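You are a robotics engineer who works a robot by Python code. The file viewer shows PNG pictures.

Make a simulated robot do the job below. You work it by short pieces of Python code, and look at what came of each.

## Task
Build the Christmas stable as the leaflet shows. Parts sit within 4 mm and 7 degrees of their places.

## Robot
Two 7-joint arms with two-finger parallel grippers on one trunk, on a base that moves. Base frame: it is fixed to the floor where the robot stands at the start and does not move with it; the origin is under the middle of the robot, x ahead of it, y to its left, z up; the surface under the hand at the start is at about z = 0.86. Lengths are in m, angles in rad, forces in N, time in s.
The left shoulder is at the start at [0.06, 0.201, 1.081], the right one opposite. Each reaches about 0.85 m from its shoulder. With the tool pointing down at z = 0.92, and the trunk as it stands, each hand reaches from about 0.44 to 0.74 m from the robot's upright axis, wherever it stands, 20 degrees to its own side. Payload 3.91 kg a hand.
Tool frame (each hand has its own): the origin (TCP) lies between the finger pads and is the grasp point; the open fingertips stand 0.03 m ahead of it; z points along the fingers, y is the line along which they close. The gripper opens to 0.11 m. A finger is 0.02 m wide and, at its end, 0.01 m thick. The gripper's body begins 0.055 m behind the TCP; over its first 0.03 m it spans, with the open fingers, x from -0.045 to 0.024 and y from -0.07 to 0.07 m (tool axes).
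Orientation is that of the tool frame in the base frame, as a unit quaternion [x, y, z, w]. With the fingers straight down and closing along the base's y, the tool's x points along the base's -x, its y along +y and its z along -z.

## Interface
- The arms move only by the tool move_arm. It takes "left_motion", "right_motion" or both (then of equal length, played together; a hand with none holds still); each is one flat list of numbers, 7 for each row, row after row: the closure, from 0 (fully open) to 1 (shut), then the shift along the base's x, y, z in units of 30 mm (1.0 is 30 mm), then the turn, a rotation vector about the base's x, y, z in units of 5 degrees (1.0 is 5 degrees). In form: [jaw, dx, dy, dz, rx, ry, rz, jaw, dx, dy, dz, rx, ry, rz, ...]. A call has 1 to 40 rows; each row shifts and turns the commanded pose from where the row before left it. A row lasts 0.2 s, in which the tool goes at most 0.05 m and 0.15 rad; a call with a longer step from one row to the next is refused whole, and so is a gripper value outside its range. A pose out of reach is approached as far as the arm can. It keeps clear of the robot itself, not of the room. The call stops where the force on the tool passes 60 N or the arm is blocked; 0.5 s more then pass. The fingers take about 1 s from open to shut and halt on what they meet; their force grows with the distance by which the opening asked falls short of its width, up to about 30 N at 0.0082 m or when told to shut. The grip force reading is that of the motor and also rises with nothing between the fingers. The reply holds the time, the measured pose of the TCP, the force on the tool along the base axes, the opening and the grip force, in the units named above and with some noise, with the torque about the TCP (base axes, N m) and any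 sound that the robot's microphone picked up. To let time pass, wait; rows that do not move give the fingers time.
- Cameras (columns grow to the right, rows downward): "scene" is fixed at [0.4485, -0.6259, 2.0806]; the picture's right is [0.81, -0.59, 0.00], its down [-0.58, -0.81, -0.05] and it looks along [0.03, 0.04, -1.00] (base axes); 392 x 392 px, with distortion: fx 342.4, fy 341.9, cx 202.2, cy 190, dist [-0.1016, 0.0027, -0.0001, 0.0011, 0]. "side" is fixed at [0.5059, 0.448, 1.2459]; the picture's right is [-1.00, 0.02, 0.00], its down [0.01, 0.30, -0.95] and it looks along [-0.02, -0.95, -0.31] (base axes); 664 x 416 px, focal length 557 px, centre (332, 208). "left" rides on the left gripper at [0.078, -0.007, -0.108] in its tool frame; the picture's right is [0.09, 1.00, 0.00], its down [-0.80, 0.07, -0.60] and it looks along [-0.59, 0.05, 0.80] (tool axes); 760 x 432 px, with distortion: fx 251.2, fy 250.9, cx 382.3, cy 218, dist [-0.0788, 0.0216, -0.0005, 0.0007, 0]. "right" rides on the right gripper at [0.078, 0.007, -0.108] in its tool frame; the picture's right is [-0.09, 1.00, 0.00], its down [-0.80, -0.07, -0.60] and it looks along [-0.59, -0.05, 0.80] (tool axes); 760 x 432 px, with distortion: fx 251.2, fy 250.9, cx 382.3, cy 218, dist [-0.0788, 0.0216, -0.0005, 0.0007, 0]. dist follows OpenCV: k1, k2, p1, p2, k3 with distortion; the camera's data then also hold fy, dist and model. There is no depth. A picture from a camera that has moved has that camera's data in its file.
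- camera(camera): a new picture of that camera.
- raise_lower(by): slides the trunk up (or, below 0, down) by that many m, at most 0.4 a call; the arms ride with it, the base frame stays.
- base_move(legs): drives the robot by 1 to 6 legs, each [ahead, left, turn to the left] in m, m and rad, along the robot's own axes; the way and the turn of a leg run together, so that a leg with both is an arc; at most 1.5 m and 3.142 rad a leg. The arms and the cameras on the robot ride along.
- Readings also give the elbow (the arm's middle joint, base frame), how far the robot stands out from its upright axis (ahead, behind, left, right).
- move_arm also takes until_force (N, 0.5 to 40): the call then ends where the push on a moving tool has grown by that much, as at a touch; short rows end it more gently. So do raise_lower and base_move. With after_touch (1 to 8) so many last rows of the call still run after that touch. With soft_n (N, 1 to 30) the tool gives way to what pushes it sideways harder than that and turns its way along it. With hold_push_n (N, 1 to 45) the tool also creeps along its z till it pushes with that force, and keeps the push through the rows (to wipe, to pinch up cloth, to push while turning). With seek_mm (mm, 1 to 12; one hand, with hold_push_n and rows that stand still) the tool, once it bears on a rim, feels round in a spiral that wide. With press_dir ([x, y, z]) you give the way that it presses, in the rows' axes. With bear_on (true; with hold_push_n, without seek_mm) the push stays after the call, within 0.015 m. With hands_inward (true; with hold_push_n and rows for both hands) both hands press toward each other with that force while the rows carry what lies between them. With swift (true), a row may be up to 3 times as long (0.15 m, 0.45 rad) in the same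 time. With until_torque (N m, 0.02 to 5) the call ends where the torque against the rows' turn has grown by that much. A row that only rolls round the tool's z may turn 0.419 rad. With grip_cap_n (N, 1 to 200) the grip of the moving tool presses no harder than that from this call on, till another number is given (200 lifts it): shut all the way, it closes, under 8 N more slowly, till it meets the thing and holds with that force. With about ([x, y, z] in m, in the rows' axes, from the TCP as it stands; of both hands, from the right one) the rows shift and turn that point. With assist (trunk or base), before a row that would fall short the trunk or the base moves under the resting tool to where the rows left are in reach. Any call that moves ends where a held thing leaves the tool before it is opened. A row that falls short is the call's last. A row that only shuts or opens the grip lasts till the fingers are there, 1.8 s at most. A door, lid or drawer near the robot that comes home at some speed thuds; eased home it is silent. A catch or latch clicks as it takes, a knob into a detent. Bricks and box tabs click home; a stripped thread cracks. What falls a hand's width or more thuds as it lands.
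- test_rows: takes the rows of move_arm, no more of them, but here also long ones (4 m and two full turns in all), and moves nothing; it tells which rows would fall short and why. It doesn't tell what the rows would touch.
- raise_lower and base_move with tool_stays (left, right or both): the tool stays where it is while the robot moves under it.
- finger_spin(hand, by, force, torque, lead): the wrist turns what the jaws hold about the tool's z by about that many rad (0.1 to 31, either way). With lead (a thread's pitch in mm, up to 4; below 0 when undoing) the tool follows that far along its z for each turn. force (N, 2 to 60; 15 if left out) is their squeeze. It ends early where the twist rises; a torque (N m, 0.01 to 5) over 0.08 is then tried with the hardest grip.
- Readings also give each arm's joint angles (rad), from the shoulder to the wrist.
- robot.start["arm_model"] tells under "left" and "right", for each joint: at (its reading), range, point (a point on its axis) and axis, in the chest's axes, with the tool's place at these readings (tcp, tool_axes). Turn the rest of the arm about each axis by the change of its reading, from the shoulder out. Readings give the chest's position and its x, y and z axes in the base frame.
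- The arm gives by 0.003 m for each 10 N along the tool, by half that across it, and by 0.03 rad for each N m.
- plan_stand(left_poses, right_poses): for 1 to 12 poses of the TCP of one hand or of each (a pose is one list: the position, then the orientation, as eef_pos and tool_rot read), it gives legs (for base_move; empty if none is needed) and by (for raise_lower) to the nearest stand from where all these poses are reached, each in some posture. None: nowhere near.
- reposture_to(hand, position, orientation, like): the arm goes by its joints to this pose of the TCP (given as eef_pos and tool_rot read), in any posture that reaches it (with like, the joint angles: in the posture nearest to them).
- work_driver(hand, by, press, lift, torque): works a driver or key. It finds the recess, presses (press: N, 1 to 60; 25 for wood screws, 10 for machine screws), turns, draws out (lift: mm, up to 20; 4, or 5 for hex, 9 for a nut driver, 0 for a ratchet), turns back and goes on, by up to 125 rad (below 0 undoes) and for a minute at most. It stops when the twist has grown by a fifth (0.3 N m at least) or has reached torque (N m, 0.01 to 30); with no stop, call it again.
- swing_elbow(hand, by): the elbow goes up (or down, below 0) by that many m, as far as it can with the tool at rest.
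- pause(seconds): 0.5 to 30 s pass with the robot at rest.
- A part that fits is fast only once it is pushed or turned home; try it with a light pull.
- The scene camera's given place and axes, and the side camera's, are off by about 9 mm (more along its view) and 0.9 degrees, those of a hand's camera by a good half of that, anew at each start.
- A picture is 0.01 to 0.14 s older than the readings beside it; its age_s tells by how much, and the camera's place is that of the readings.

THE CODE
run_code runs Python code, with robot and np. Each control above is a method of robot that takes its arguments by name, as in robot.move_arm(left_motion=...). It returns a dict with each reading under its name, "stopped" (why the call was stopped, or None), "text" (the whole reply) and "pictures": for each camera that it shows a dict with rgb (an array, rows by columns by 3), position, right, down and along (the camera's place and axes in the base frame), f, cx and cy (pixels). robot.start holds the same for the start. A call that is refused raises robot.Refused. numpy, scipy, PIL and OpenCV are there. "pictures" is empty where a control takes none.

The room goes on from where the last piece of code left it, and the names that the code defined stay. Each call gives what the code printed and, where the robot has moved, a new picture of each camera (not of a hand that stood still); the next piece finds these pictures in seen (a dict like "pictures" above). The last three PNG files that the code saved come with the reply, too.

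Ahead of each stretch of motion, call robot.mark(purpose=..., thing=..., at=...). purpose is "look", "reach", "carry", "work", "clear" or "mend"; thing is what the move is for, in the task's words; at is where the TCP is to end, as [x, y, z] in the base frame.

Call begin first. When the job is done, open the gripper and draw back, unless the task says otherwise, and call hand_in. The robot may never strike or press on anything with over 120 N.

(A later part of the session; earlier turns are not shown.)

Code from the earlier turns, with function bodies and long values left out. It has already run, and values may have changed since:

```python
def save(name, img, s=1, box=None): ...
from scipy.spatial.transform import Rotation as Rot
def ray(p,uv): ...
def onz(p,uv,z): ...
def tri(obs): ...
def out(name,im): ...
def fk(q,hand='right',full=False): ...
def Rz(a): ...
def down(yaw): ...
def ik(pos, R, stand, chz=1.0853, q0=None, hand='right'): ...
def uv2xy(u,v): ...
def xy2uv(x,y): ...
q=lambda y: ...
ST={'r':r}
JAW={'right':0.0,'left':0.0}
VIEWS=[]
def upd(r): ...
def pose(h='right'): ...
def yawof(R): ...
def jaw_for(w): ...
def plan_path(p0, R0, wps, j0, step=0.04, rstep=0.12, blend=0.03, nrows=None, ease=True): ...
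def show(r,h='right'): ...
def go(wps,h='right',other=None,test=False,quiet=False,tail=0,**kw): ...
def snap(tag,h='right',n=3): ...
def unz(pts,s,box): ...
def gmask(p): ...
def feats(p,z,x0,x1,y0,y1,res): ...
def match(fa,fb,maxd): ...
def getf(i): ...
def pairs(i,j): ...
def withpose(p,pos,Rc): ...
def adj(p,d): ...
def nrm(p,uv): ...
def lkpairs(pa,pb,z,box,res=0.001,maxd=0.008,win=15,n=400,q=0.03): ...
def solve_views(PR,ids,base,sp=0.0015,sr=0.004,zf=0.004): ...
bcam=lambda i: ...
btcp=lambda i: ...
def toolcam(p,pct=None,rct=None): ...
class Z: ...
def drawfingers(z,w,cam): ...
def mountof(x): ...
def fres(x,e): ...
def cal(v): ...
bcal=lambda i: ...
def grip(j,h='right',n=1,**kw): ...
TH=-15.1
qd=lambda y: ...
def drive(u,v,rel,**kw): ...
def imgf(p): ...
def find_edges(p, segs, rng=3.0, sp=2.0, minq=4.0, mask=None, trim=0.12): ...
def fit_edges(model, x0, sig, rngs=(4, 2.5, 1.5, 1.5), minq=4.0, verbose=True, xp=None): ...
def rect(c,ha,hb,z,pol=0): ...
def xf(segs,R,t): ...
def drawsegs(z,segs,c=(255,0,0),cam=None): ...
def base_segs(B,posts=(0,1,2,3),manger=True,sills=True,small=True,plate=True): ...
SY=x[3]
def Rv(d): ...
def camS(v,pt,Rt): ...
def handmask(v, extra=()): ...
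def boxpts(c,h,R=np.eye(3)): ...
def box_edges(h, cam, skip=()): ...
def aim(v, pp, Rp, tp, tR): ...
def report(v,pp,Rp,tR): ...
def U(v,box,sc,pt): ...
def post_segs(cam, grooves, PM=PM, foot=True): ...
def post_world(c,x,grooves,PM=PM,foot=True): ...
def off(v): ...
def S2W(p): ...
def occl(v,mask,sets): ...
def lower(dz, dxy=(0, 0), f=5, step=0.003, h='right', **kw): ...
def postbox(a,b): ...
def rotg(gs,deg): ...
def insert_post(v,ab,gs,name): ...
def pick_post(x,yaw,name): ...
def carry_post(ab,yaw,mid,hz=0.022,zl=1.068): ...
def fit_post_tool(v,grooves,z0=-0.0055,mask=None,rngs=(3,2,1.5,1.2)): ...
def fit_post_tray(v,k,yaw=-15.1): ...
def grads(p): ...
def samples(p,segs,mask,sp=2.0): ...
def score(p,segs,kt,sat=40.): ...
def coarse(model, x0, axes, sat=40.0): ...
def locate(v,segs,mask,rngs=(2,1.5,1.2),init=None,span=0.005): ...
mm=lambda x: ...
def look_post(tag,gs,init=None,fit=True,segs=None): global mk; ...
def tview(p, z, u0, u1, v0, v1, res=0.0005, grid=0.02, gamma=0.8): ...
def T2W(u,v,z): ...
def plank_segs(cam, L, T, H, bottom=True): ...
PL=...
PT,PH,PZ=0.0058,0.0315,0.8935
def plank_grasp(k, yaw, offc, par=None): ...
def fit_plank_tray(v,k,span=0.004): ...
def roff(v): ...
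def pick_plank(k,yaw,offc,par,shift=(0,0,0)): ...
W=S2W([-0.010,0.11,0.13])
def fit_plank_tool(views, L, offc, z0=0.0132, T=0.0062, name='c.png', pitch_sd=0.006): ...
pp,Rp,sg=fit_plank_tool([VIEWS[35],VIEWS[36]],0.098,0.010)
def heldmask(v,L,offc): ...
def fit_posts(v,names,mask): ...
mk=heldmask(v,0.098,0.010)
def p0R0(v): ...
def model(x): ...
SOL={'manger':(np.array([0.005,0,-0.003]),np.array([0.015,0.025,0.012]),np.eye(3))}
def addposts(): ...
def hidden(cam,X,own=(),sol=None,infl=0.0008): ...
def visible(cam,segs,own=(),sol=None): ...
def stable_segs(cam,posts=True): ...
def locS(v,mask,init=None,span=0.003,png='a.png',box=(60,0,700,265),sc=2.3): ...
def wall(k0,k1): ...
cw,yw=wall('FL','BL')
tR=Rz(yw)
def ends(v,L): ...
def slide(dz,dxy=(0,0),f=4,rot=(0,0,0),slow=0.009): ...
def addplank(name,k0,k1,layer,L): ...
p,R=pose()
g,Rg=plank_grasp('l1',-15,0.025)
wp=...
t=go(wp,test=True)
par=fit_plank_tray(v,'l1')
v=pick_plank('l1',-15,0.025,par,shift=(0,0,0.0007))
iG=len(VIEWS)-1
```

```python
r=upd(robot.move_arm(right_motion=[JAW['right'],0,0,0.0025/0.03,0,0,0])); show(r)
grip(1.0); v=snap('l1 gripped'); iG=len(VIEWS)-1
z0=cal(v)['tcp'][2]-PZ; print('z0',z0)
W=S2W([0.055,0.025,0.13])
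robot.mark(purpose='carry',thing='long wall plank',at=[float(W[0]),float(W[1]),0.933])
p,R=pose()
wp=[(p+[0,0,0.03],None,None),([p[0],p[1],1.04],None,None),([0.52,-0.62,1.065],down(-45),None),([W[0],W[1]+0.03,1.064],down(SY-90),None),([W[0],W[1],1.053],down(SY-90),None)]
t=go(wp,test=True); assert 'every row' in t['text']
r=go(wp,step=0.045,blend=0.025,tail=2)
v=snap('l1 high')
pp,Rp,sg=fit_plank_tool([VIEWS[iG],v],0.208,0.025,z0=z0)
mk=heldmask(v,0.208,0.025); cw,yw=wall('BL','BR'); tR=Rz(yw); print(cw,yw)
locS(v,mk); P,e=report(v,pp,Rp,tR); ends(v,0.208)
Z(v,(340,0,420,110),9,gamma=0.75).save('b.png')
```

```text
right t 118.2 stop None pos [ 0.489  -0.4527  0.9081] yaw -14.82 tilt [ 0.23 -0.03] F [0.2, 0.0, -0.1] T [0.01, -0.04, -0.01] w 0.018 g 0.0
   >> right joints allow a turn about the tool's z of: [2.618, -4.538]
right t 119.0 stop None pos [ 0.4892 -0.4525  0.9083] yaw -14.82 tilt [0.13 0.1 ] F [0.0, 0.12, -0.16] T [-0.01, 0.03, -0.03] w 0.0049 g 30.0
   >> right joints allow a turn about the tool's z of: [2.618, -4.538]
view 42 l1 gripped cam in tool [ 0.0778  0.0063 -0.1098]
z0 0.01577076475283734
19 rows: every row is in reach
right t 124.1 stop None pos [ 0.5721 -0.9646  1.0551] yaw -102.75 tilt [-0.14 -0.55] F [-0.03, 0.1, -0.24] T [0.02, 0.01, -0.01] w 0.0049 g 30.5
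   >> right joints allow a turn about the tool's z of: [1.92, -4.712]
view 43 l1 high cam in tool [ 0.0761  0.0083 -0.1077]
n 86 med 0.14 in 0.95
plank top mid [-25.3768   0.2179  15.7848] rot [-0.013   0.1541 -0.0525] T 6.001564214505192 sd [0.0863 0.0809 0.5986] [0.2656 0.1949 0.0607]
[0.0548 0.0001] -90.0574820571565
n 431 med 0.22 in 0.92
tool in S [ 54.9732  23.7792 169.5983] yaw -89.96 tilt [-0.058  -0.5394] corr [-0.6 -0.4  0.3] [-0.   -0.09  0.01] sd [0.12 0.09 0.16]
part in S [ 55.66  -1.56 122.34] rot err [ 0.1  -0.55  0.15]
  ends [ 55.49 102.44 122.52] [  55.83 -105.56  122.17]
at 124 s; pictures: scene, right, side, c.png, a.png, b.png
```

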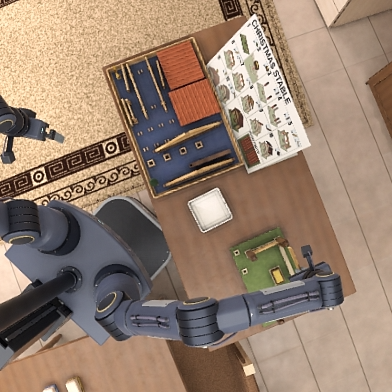

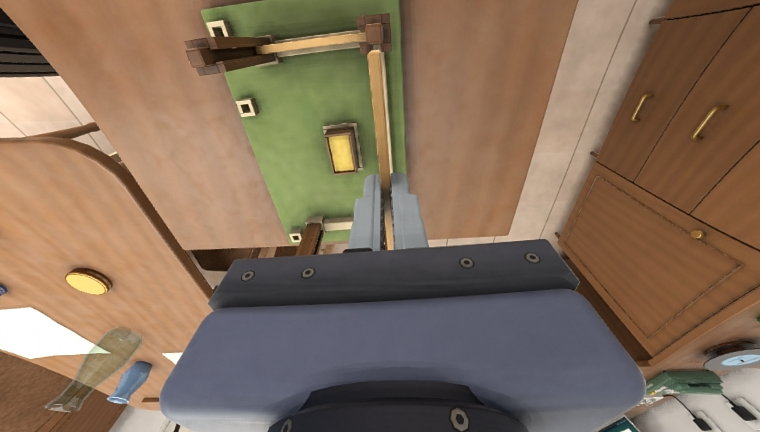

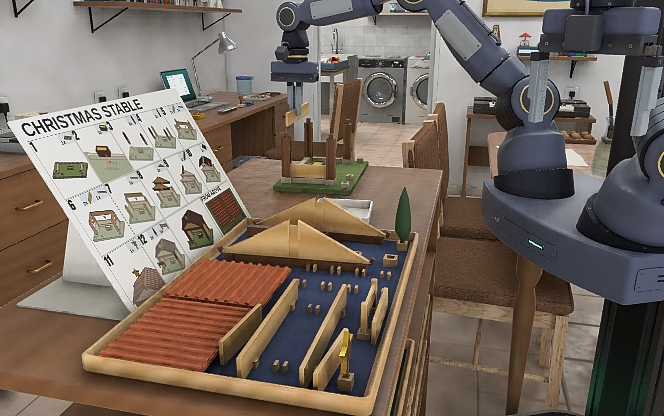

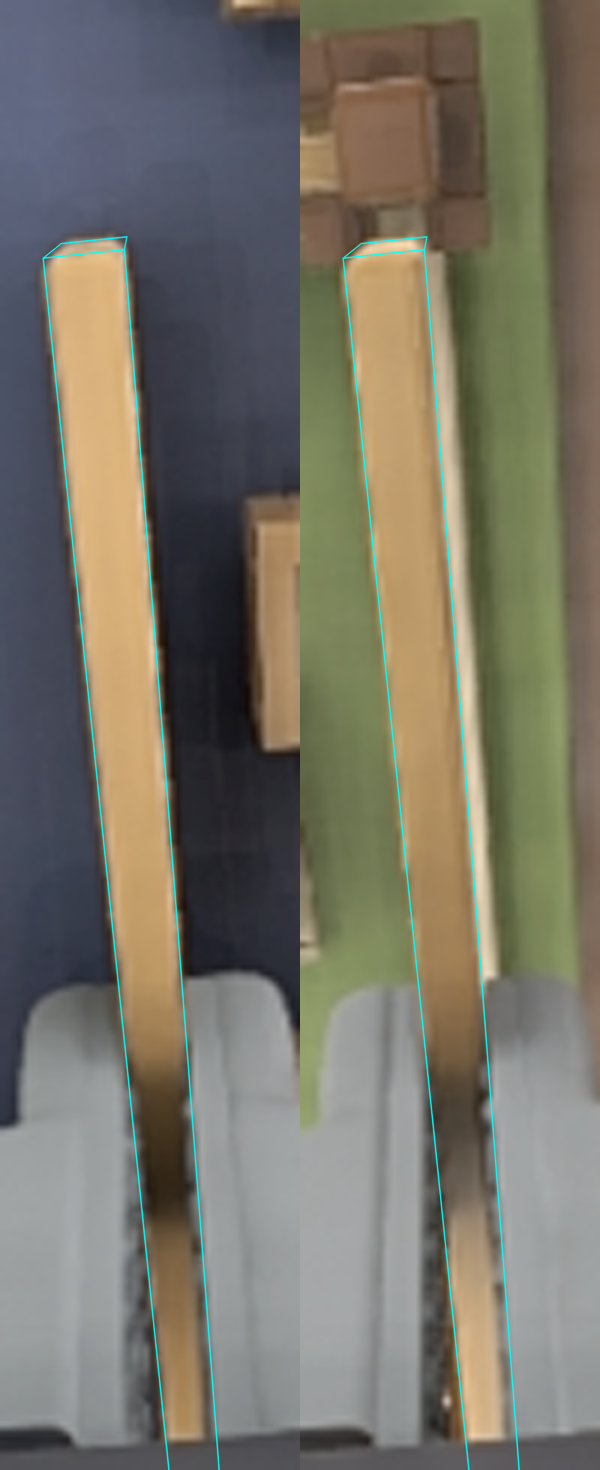

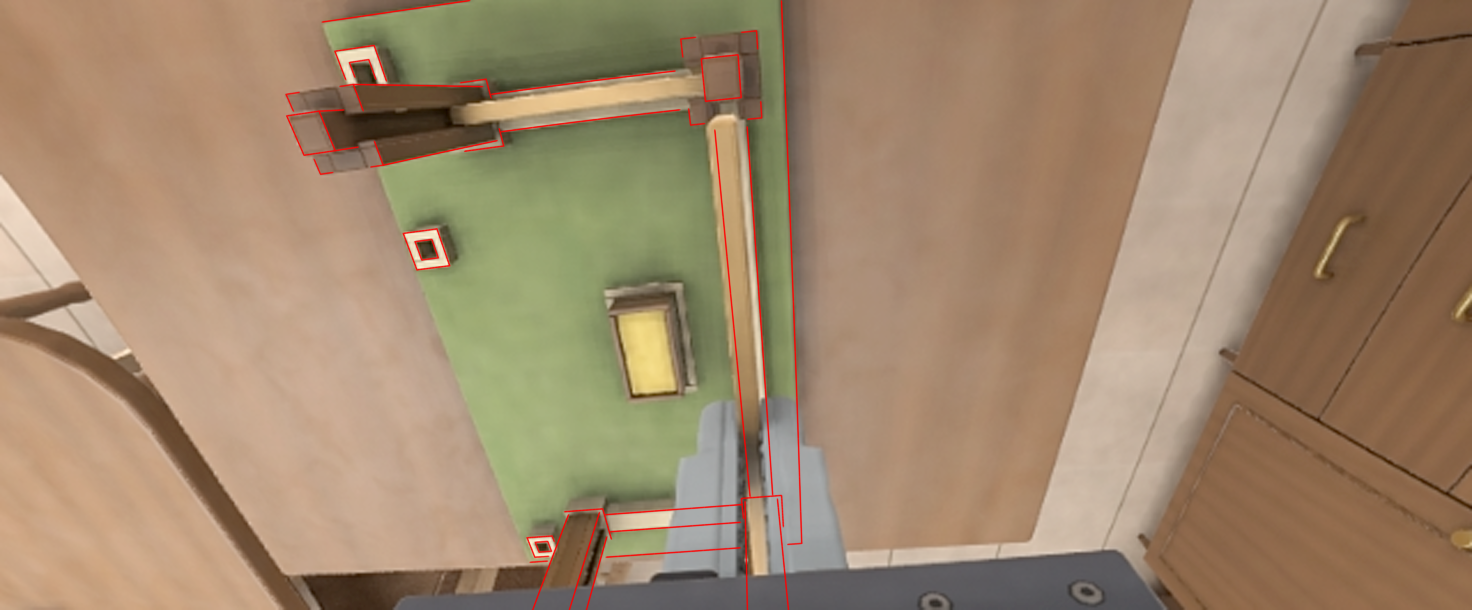

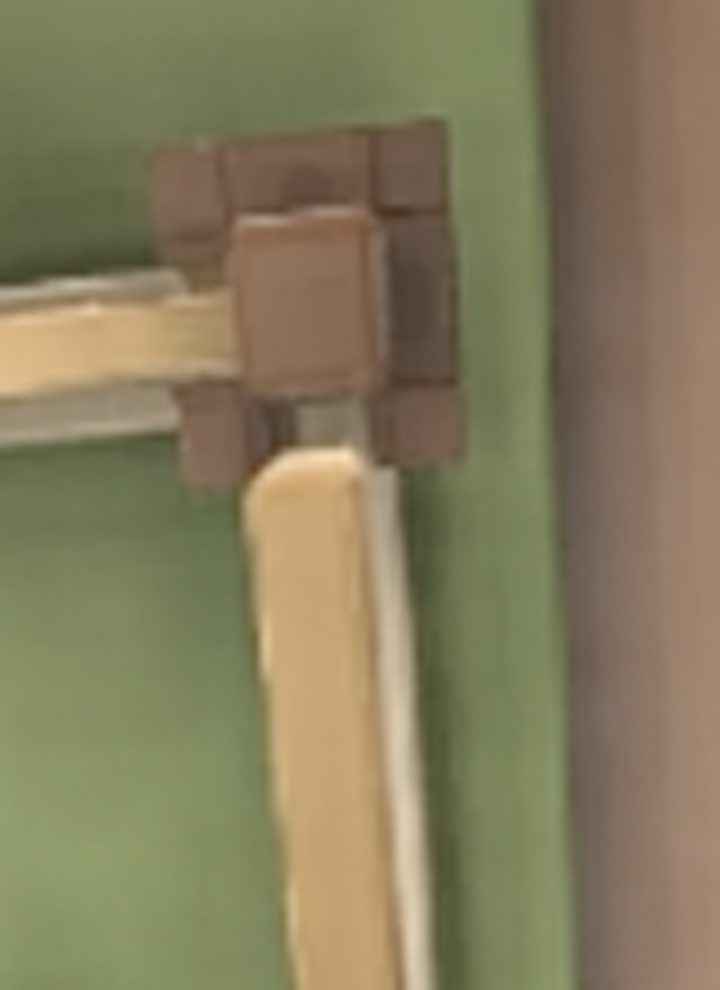

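```python
def wall_err(v,cw,tR,L):
    pt,Rt=v['S']; P=pt+Rt@pp; ax=Rt@Rp[:,0]; c=np.array([*cw,0])
    e0=tR.T@(P-ax*L/2-c);e1=tR.T@(P+ax*L/2-c); m=tR.T@(P-c)
    rot=np.degrees(Rot.from_matrix(Rt@Rp@tR.T).as_rotvec())
    print('  along %.2f  lateral near %.2f far %.2f  z near %.1f far %.1f  rot'%(m[0]*1000,e0[1]*1000,e1[1]*1000,e0[2]*1000,e1[2]*1000),np.round(rot,2))
    return P,m,e0,e1,rot
def step_to(v,cw,tR,z,gain=0.8,f=2.5):
    p1,R1=aim(v,pp,Rp,[*cw,z],tR); p,R=pose()
    pz=p1[2]; p1=p+(p1-p)*gain; p1[2]=pz; R1=Rv(Rot.from_matrix(R1@R.T).as_rotvec()*gain)@R
    pm=p1.copy(); pm[2]=p[2]+(pz-p[2])*0.25
    return go([(pm,R1,None),(p1,R1,None)],step=0.003,blend=0,ease=False,until_force=f)
def approach_plank(v,name,cw,tR,L):
    step_to(v,cw,tR,0.112,gain=0.9)
    v=snap(name+' hover'); locS(v,mk,png=None); P,m,e0,e1,rot=wall_err(v,cw,tR,L)
    if abs(m[0])>0.0015: return v,False
    r=step_to(v,cw,tR,0.1005,gain=0.7)
    v=snap(name+' hover2'); locS(v,mk); P,m,e0,e1,rot=wall_err(v,cw,tR,L)
    Z(v,(340,0,420,110) if L>0.15 else (345,60,425,170),9,gamma=0.75).save('b.png')
    return v,(r['stopped'] is None and max(abs(e0[1]),abs(e1[1]))<0.0007)
def finish_plank(v,name,cw,tR,L,layer):
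    P,m,e0,e1,rot=wall_err(v,cw,tR,L); d=(np.array([*cw,0])-P)[:2]
    slide(P[2]-0.032*layer+0.004,d*0.6)
    v=snap(name+' down'); locS(v,mk); wall_err(v,cw,tR,L)
    Z(robot.camera(camera='side')['pictures']['side'],(270,100,370,200),8).save('c.png')
    return v
v,ok=approach_plank(v,'l1',cw,tR,0.208); print(ok)
if ok: v=finish_plank(v,'l1',cw,tR,0.208,0)
```

```text
right t 125.3 stop None pos [ 0.5734 -0.9628  1.0429] yaw -102.75 tilt [-0.2   0.43] F [-0.7, 0.7, -0.5] T [0.01, 0.03, 0.02] w 0.0049 g 30.1
   >> right joints allow a turn about the tool's z of: [1.92, -4.712]
view 44 l1 hover cam in tool [ 0.075   0.0055 -0.1102]
n 456 med 0.29 in 0.95
tool in S [ 54.9179  25.8558 158.763 ] yaw -89.94 tilt [-0.2604  0.2406] corr [-0.2  0.3  0.4] [ 0.12 -0.14  0.05] sd [0.11 0.09 0.14]
  along -0.23  lateral near -0.15 far 0.48  z near 111.4 far 111.8  rot [-0.11  0.23  0.17]
right t 126.4 stop None pos [ 0.5717 -0.9626  1.0338] yaw -102.75 tilt [-0.2   0.43] F [-0.4, -0.2, -0.4] T [0.04, 0.02, 0.02] w 0.0049 g 30.2
   >> right joints allow a turn about the tool's z of: [1.92, -4.712]
view 45 l1 hover2 cam in tool [ 0.0765  0.0086 -0.1092]
n 453 med 0.27 in 0.95
tool in S [ 54.8467  25.9834 147.7793] yaw -89.93 tilt [-0.272   0.3166] corr [-0.1 -0.3 -0.9] [ 0.02 -0.08  0.04] sd [0.1  0.08 0.12]
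  along -0.35  lateral near -0.29 far 0.36  z near 100.4 far 100.8  rot [-0.12  0.3   0.18]
True
  along -0.35  lateral near -0.29 far 0.36  z near 100.4 far 100.8  rot [-0.12  0.3   0.18]
right t 132.0 stop stopped in row 25 (right hand): the force on the tool changed by as much as was asked; the commanded pose now lies on the row's line, as far along as the tool got pos [ 0.5729 -0.9638  0.9341] yaw -102.75 tilt [-0.13  0.34] F [0.1, 0.7, 0.1] T [0.07, 0.0, 0.02] w 0.0049 g 29.7
   >> right joints allow a turn about the tool's z of: [1.92, -4.712]
   >> stopped in row 25 (right hand): the force on the tool changed by as much as was asked; the commanded pose now lies on the row's line, as far along as the tool got
sank 99.7 mm
view 46 l1 down cam in tool [ 0.0769  0.0064 -0.1082]
n 413 med 0.21 in 0.94
tool in S [54.1434 26.356  49.0523] yaw -89.93 tilt [-0.2489  0.2124] corr [-1.2  0.8  0.5] [-0.02 -0.12  0.04] sd [0.04 0.03 0.11]
  along -0.74  lateral near -0.91 far -0.26  z near 1.7 far 2.0  rot [-0.09  0.2   0.18]
at 132 s; pictures: scene, right, side, b.png, a.png, c.png
```

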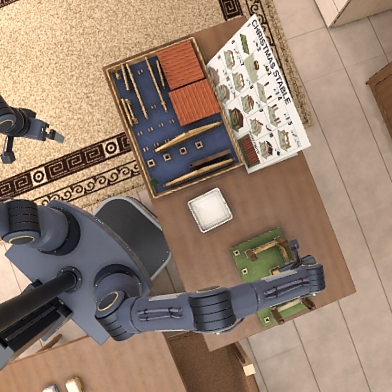

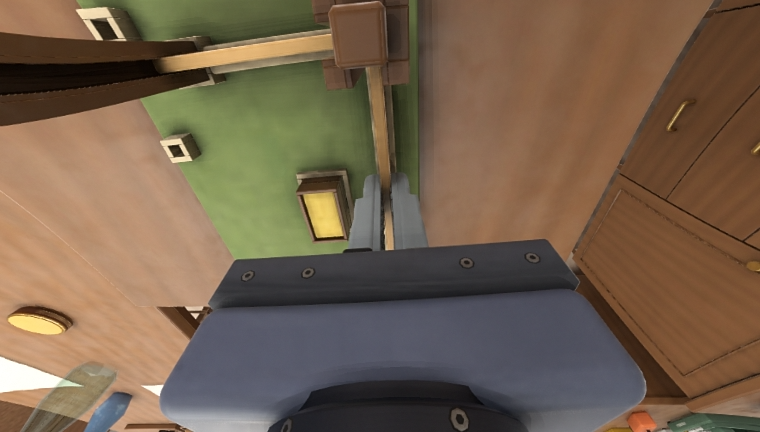

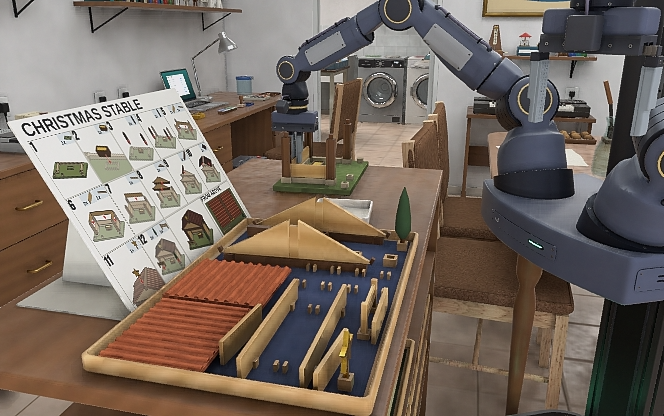

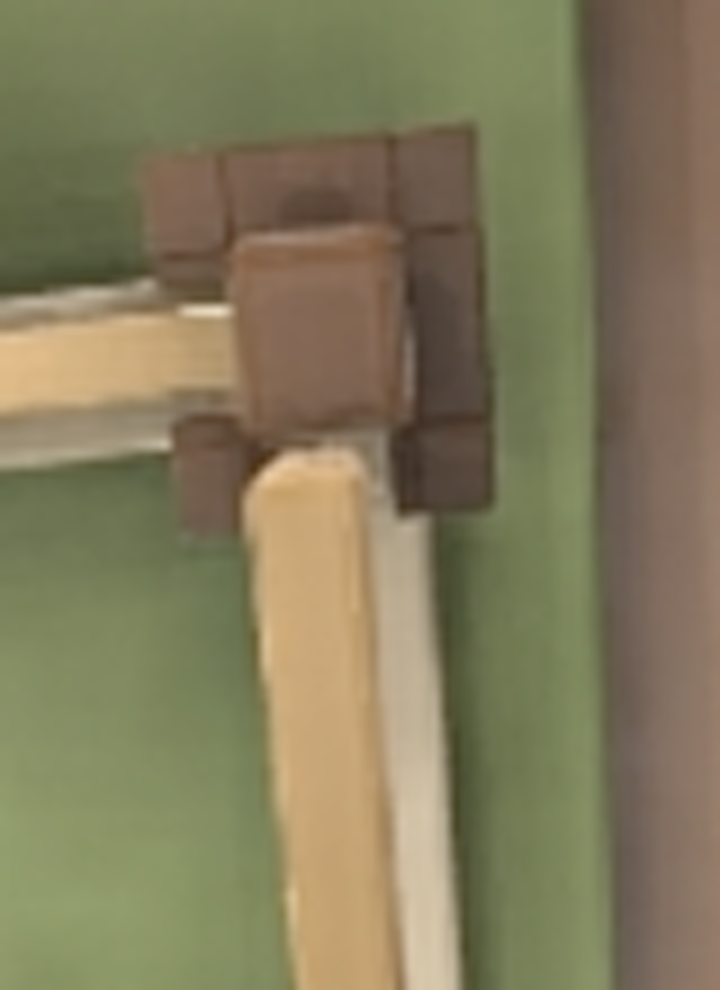

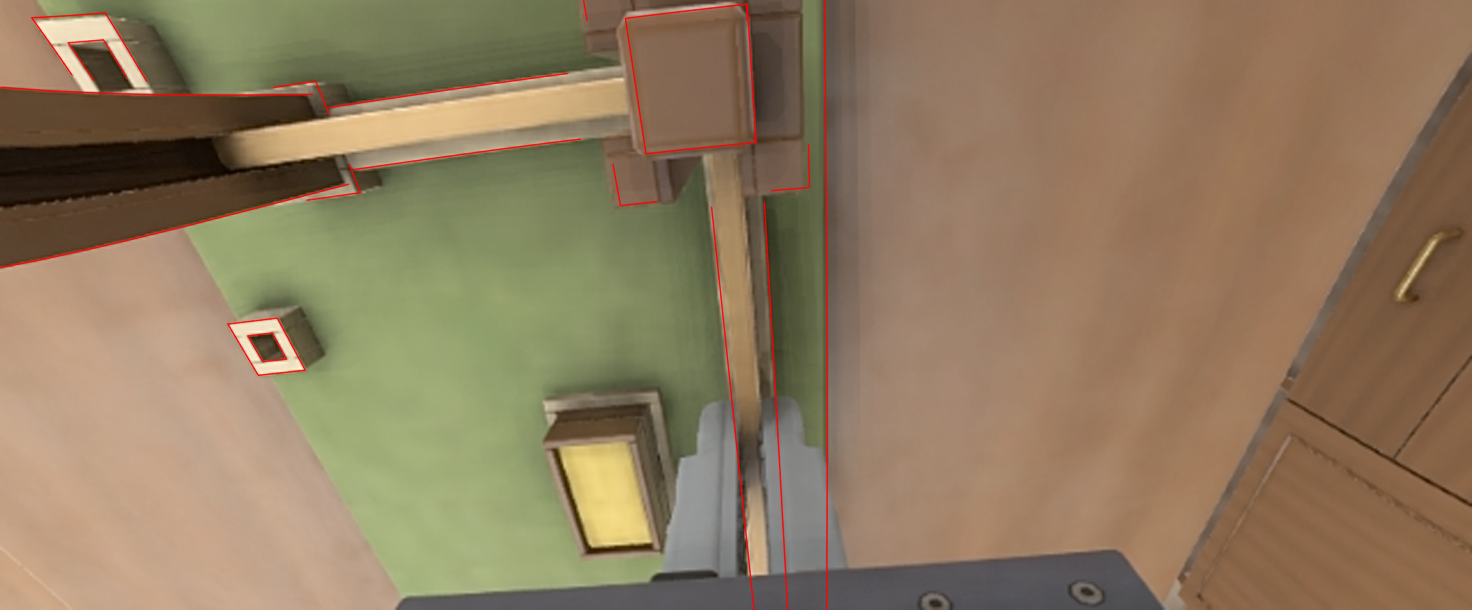

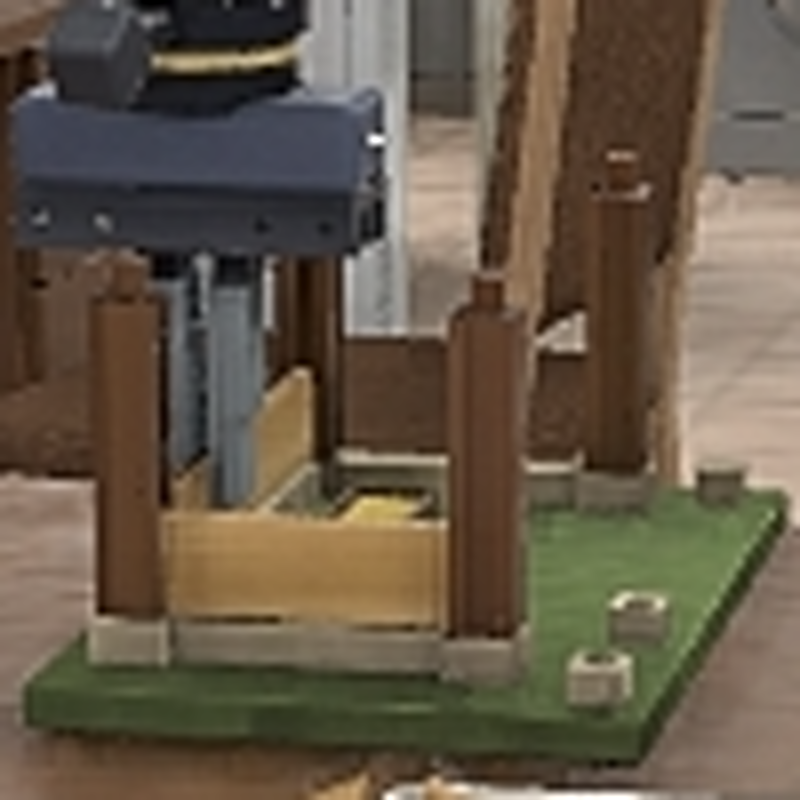

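```python
Z(VIEWS[41],(510,150,760,330),6,gamma=0.7).save('a.png')
Z(VIEWS[14],(450,60,760,240),5,gamma=0.7).save('b.png')
Z(VIEWS[5],(170,190,340,300),8,gamma=0.7).save('c.png')
```

```text
at 132 s; pictures: a.png, b.png, c.png
```

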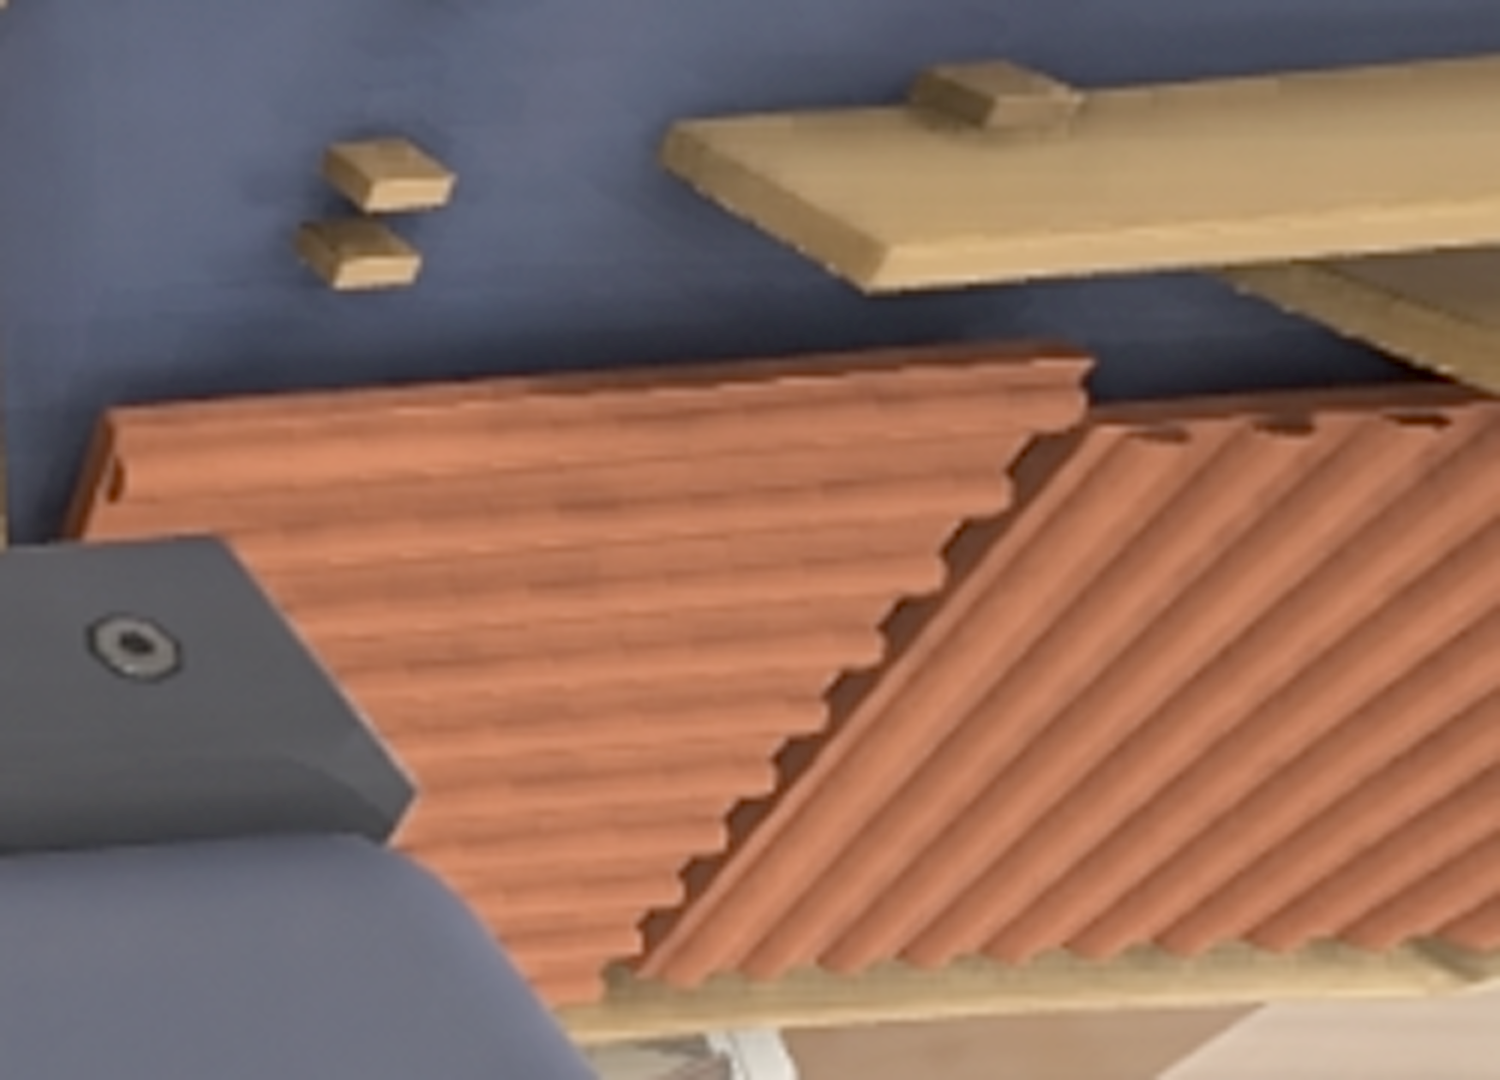

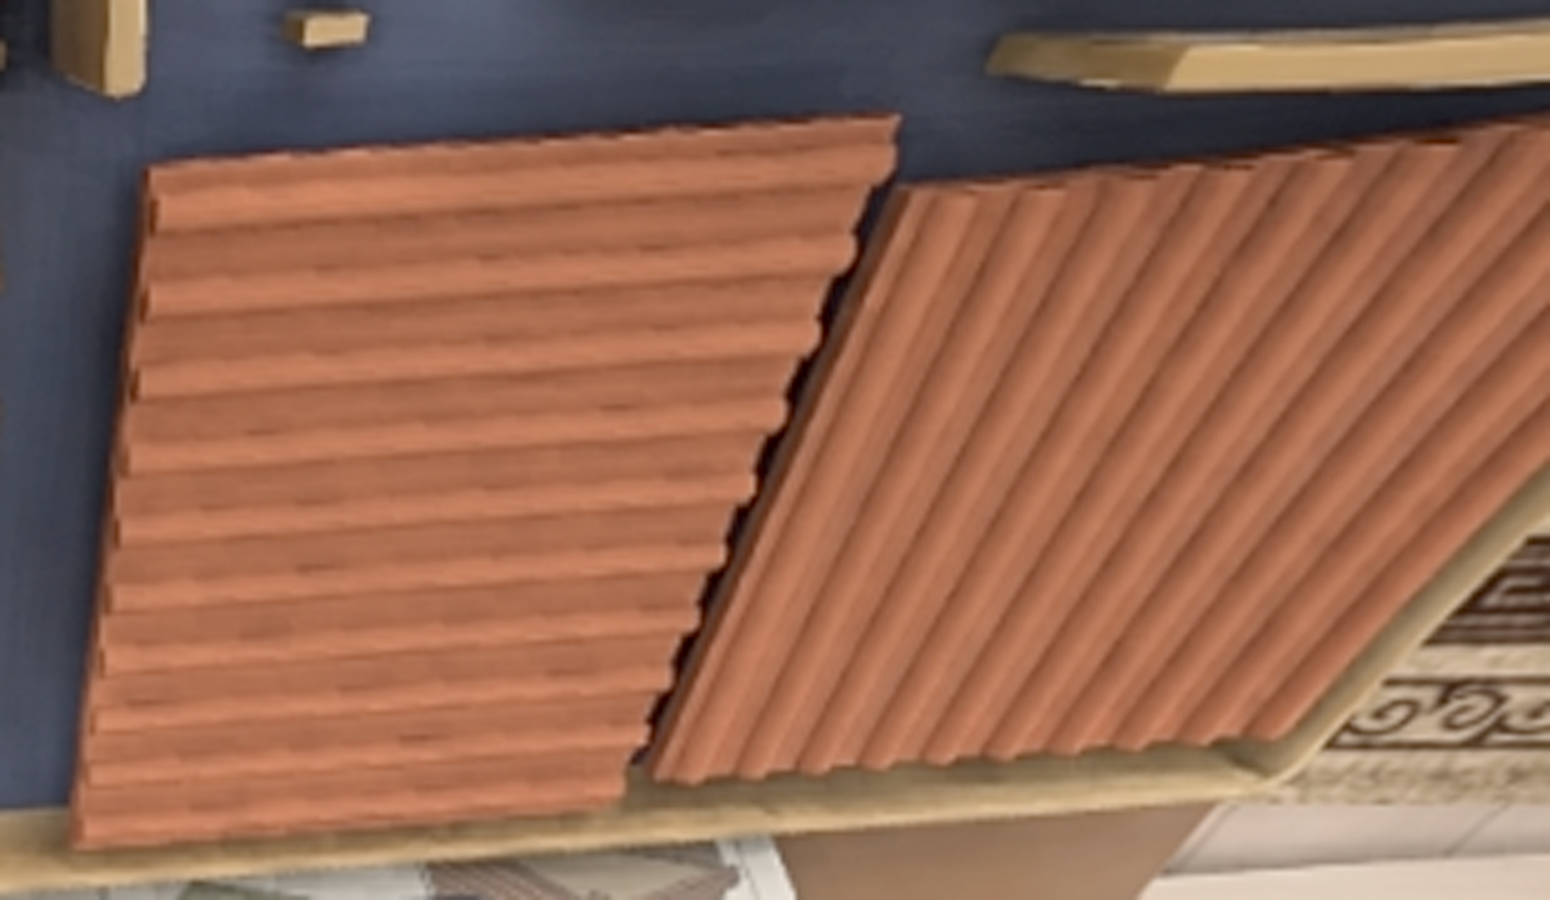

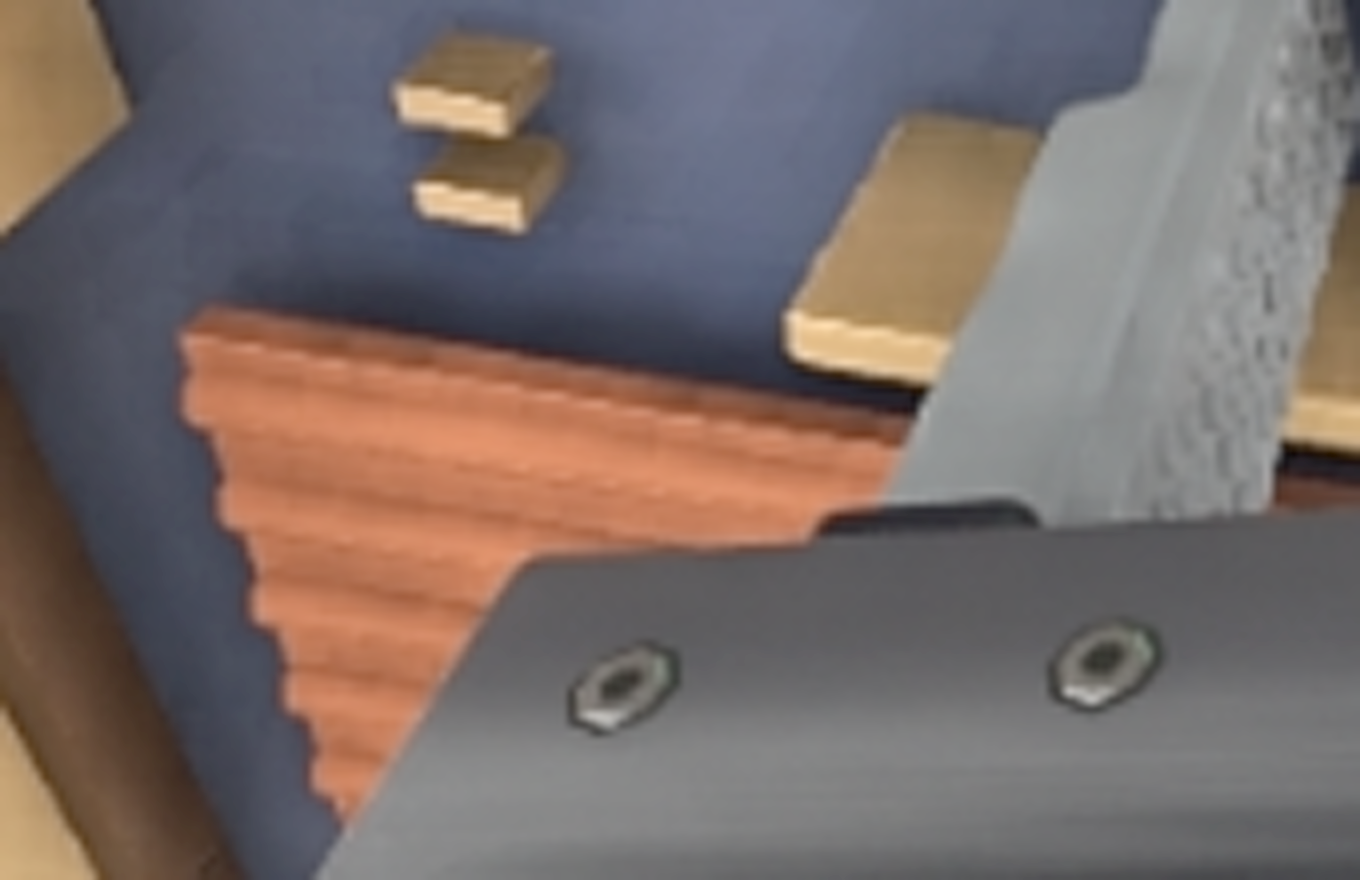

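```python
def W2T(X): return np.array([*xy2uv(X[0],X[1]),X[2]])
def TR_(name,*obs):
    X,res=tri(list(obs)); print(name,np.round(W2T(X),4),[r.tolist() for r in res]); return X
b41=(510,150);b14=(450,60);b5=(170,190)
TR_('P2 near right top',U(41,b41,6,(108,411)),U(14,b14,5,(148,168)),U(5,b5,8,(180,335)))
TR_('P2 near left top',U(41,b41,6,(1097,359)),U(14,b14,5,(902,115)))
TR_('P1 near right top',U(41,b41,6,(1095,427)),U(14,b14,5,(913,189)))
TR_('peg top',U(41,b41,6,(378,273)),U(5,b5,8,(470,207)))
for nm,o in [('P2 nr bottom',U(5,b5,8,(207,305))),('P2 nl bottom',U(41,b41,6,(1040,341)))]:
    print(nm,[np.round(W2T(onz(o[0],o[1],z)[0]),4) for z in(0.862,0.868,0.872,0.876)])
c=cal(VIEWS[14])
for nm,pt in [('P2 far right',(78,848)),('P2 far left',(622,803)),('P1 far right',(655,780)),('P1 far left',(1275,738))]: print(nm,np.round(W2T(onz(c,unz([pt],5,b14),0.879)[0]),4))
```

```text
P2 near right top [ 0.6298 -0.2028  0.8729] [[0.7, 2.4], [-0.0, 0.2], [0.1, -2.6]]
P2 near left top [ 0.6291 -0.0741  0.8746] [[0.4, -0.1], [-0.3, 0.2]]
P1 near right top [ 0.6414 -0.0656  0.8739] [[0.2, -0.0], [-0.2, 0.1]]
peg top [ 0.6114 -0.1725  0.8702] [[0.1, 0.6], [0.0, -0.6]]
P2 nr bottom [array([ 0.6388, -0.2087,  0.862 ]), array([ 0.6328, -0.2038,  0.868 ]), array([ 0.6288, -0.2005,  0.872 ]), array([ 0.6249, -0.1973,  0.876 ])]
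P2 nl bottom [array([ 0.6355, -0.0649,  0.862 ]), array([ 0.6307, -0.0739,  0.868 ]), array([ 0.6276, -0.0799,  0.872 ]), array([ 0.6244, -0.0859,  0.876 ])]
P2 far right [ 0.7748 -0.2024  0.879 ]
P2 far left [ 0.7731 -0.0744  0.879 ]
P1 far right [ 0.7669 -0.0688  0.879 ]
P1 far left [0.7676 0.0749 0.879 ]
at 132 s; pictures: none, as the robot has not moved
```

```python
addplank('wb0','BL','BR',0,0.208)
def plank_grasp(k,yaw,offc,par=None):
    u,w,yw,L=par if par is not None else PL[k]; c=T2W(u,w,PZ)
    y=TH+yw; y=y+180*round((yaw-y)/180); R=down(y)
    return c+R[:,0]*offc+[0,0,0.0155],R
SA=(0.112,-0.26,27); SB=(0.112,-0.555,27)
def ride(stand):
    b=ST['r']['robot x, y, heading']; return np.array([*(uv2xy(*stand[:2])-np.array(b[:2])),0])
p,R=pose()
robot.mark(purpose='clear',thing='long wall plank',at=[float(p[0]),float(p[1]),1.05])
grip(jaw_for(0.017))
g,Rg=plank_grasp('s4',-110,0.010); d=ride(SA); g0=g-d; print(g,g0)
wp=[([p[0],p[1],1.02],None,None),([p[0]-0.005,p[1]+0.02,1.05],None,None),([g0[0],g0[1],1.03],Rg,None)]
t=go(wp,test=True); assert 'every row' in t['text']
robot.mark(purpose='reach',thing='short wall plank',at=[float(a) for a in g])
r=go(wp,step=0.045,blend=0.02)
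r=drive(*SA)
r=go([([g[0],g[1],0.955],Rg,None)],step=0.035,tail=1)
v=snap('above s4')
par=fit_plank_tray(v,'s4')
save('b.png',v['rgb'],2,(0,0,760,300))
```

```text
right t 132.6 stop None pos [ 0.573  -0.9645  0.933 ] yaw -102.75 tilt [-0.13  0.34] F [-0.23, -0.14, -0.31] T [0.01, 0.0, 0.01] w 0.0168 g 0.1
   >> right joints allow a turn about the tool's z of: [1.92, -4.712]
[ 0.611  -0.1577  0.909 ] [ 0.5385 -0.4391  0.909 ]
18 rows: every row is in reach
right t 136.8 stop None pos [ 0.5371 -0.4393  1.0318] yaw -110.78 tilt [0. 0.] F [-0.9, 1.0, -0.6] T [0.02, -0.02, 0.02] w 0.0168 g 0.1
   >> right joints allow a turn about the tool's z of: [0.698, -5.934]
right t 139.1 stop None pos [ 0.6094 -0.1595  1.0324] yaw -111.03 tilt [ 0.19 -0.28] F [0.4, 1.1, -0.2] T [0.02, 0.03, -0.01] w 0.0168 g 0.0
base [0.0386, -0.2766, 0.214] uv [ 0.1093 -0.257 ] rel 27.4 chest [0.0453, -0.2956, 1.083] 12.051540355772914 [0.653, 0.287, 0.396, 0.314]
right t 141.0 stop None pos [ 0.6095 -0.1555  0.9537] yaw -110.52 tilt [ 0.16 -0.03] F [0.3, 0.6, 0.1] T [0.01, -0.02, 0.02] w 0.0168 g 0.1
   >> right joints allow a turn about the tool's z of: [0.873, -5.934]
view 47 above s4 cam in tool [ 0.0772  0.0077 -0.1079]
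n 97 med 0.22 in 1.00
s4 [ 0.6283 -0.0014 84.0006  0.8934] [0.0001 0.0002 0.089  0.0005]
at 141 s; pictures: scene, right, left, side, a.png, b.png
```

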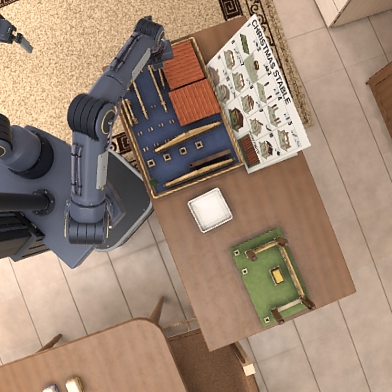

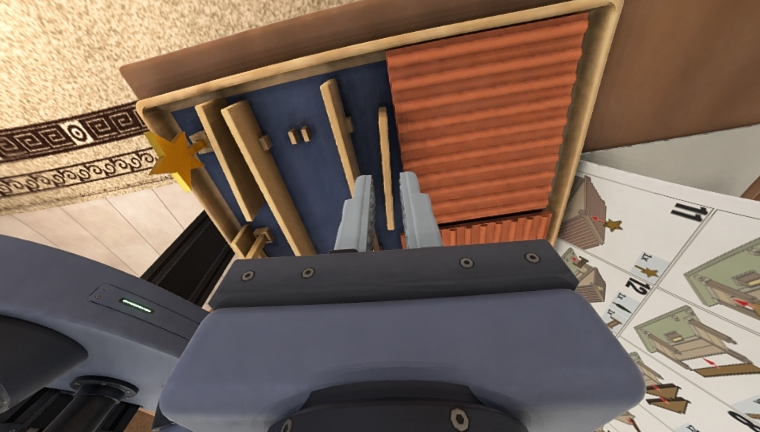

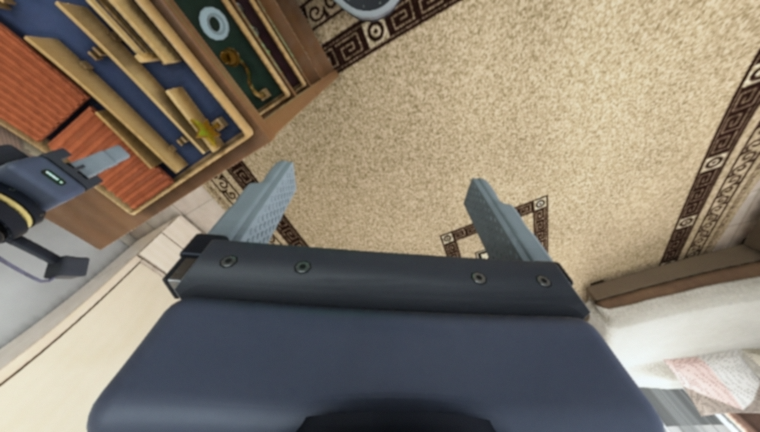

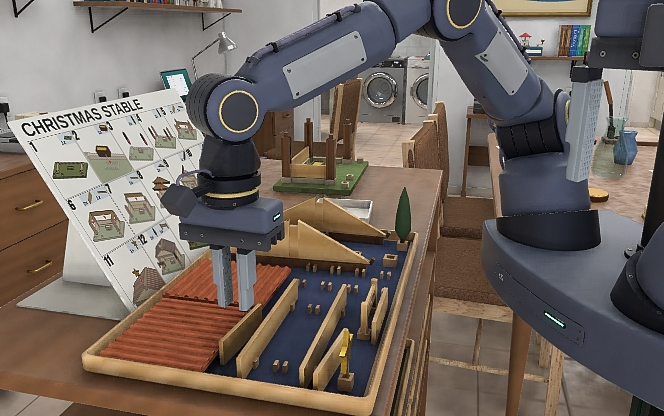

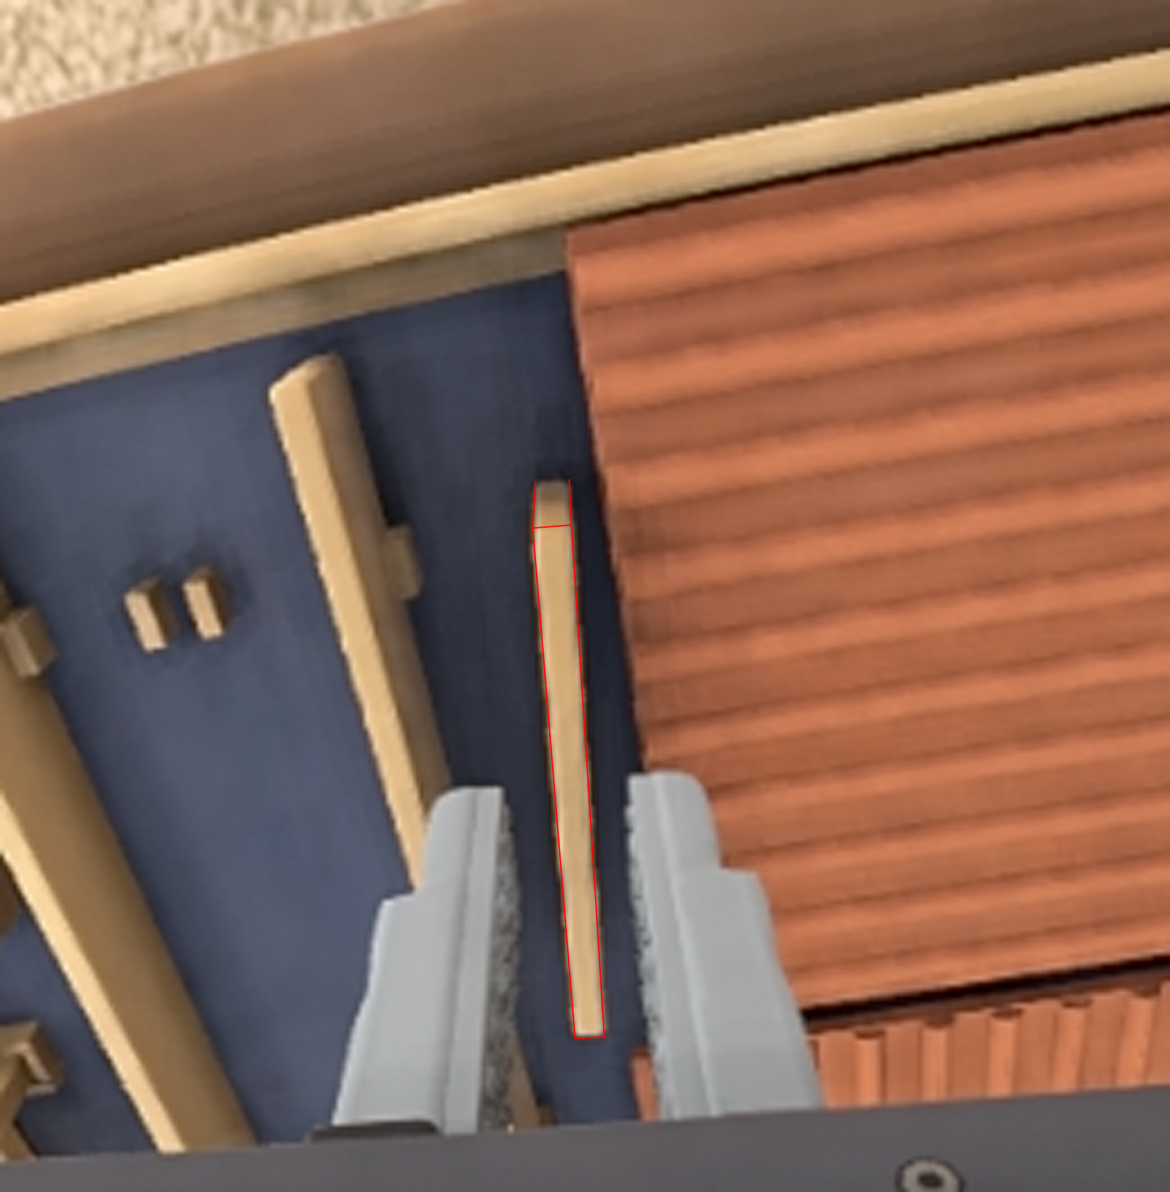

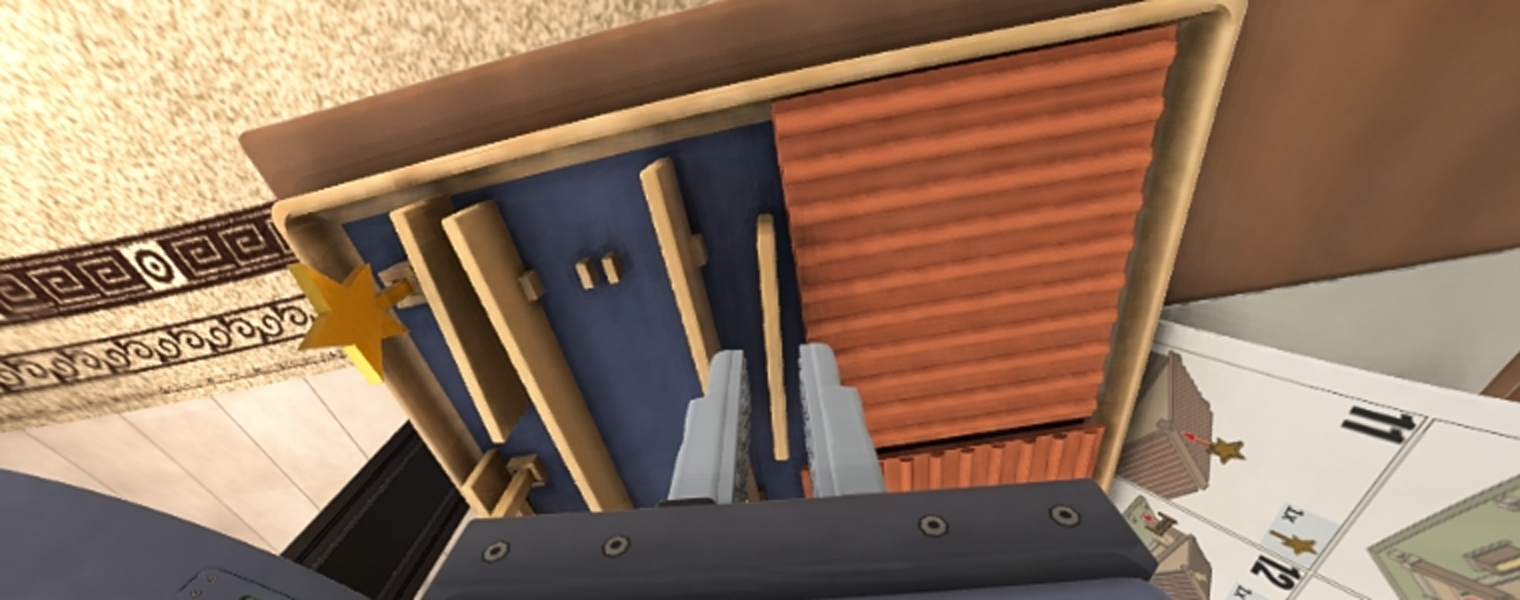

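```python
def carry_drive(Wend,Rend,zl=1.02,zc=1.07,mids=()):
    p,R=pose(); d=ride(SB); W0=Wend-d
    wp=[(p+[0,0,0.03],None,None),([p[0],p[1],zl],None,None)]+list(mids)+[([W0[0],W0[1],zc],Rend,None)]
    t=go(wp,test=True); assert 'every row' in t['text']
    go(wp,step=0.045,blend=0.025)
    drive(*SB)
    return go([(Wend,Rend,None)],step=0.012,tail=2)
v=pick_plank('s4',-110,0.010,par); iG=len(VIEWS)-1
z0=cal(v)['tcp'][2]-PZ; print('z0',z0)
cw,yw=wall('FR','BR'); tR=Rz(yw)
W=S2W([cw[0]-0.010,cw[1],0.121+PH+z0])
robot.mark(purpose='carry',thing='short wall plank',at=[float(W[0]),float(W[1]),0.933])
carry_drive(W,down(SY+yw))
v=snap('s4 high')
pp,Rp,sg=fit_plank_tool([VIEWS[iG],v],0.098,0.010,z0=z0)
mk=heldmask(v,0.098,0.01)
locS(v,mk,span=0.005); wall_err(v,cw,tR,0.098)
o=fit_posts(v,['FR','FL','BL'],mk)
```

```text
right t 142.4 stop None pos [ 0.61   -0.1542  0.9121] yaw -111.09 tilt [-0.13  0.19] F [-1.9, -0.7, 3.9] T [-0.03, -0.01, -0.02] w 0.0166 g 0.0
   >> right joints allow a turn about the tool's z of: [0.873, -5.934]
view 48 at s4 cam in tool [ 0.0778  0.0073 -0.1053]
Traceback (most recent call last):
  File "code62", line 9, in <module>
    v=pick_plank('s4',-110,0.010,par); iG=len(VIEWS)-1
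  File "code49", line 8, in pick_plank
    assert abs(r['right_wrist_force'][2])<3
           ^^^^^^^^^^^^^^^^^^^^^^^^^^^^^^^^
AssertionError
at 142 s; pictures: scene, right, side, a.png
```

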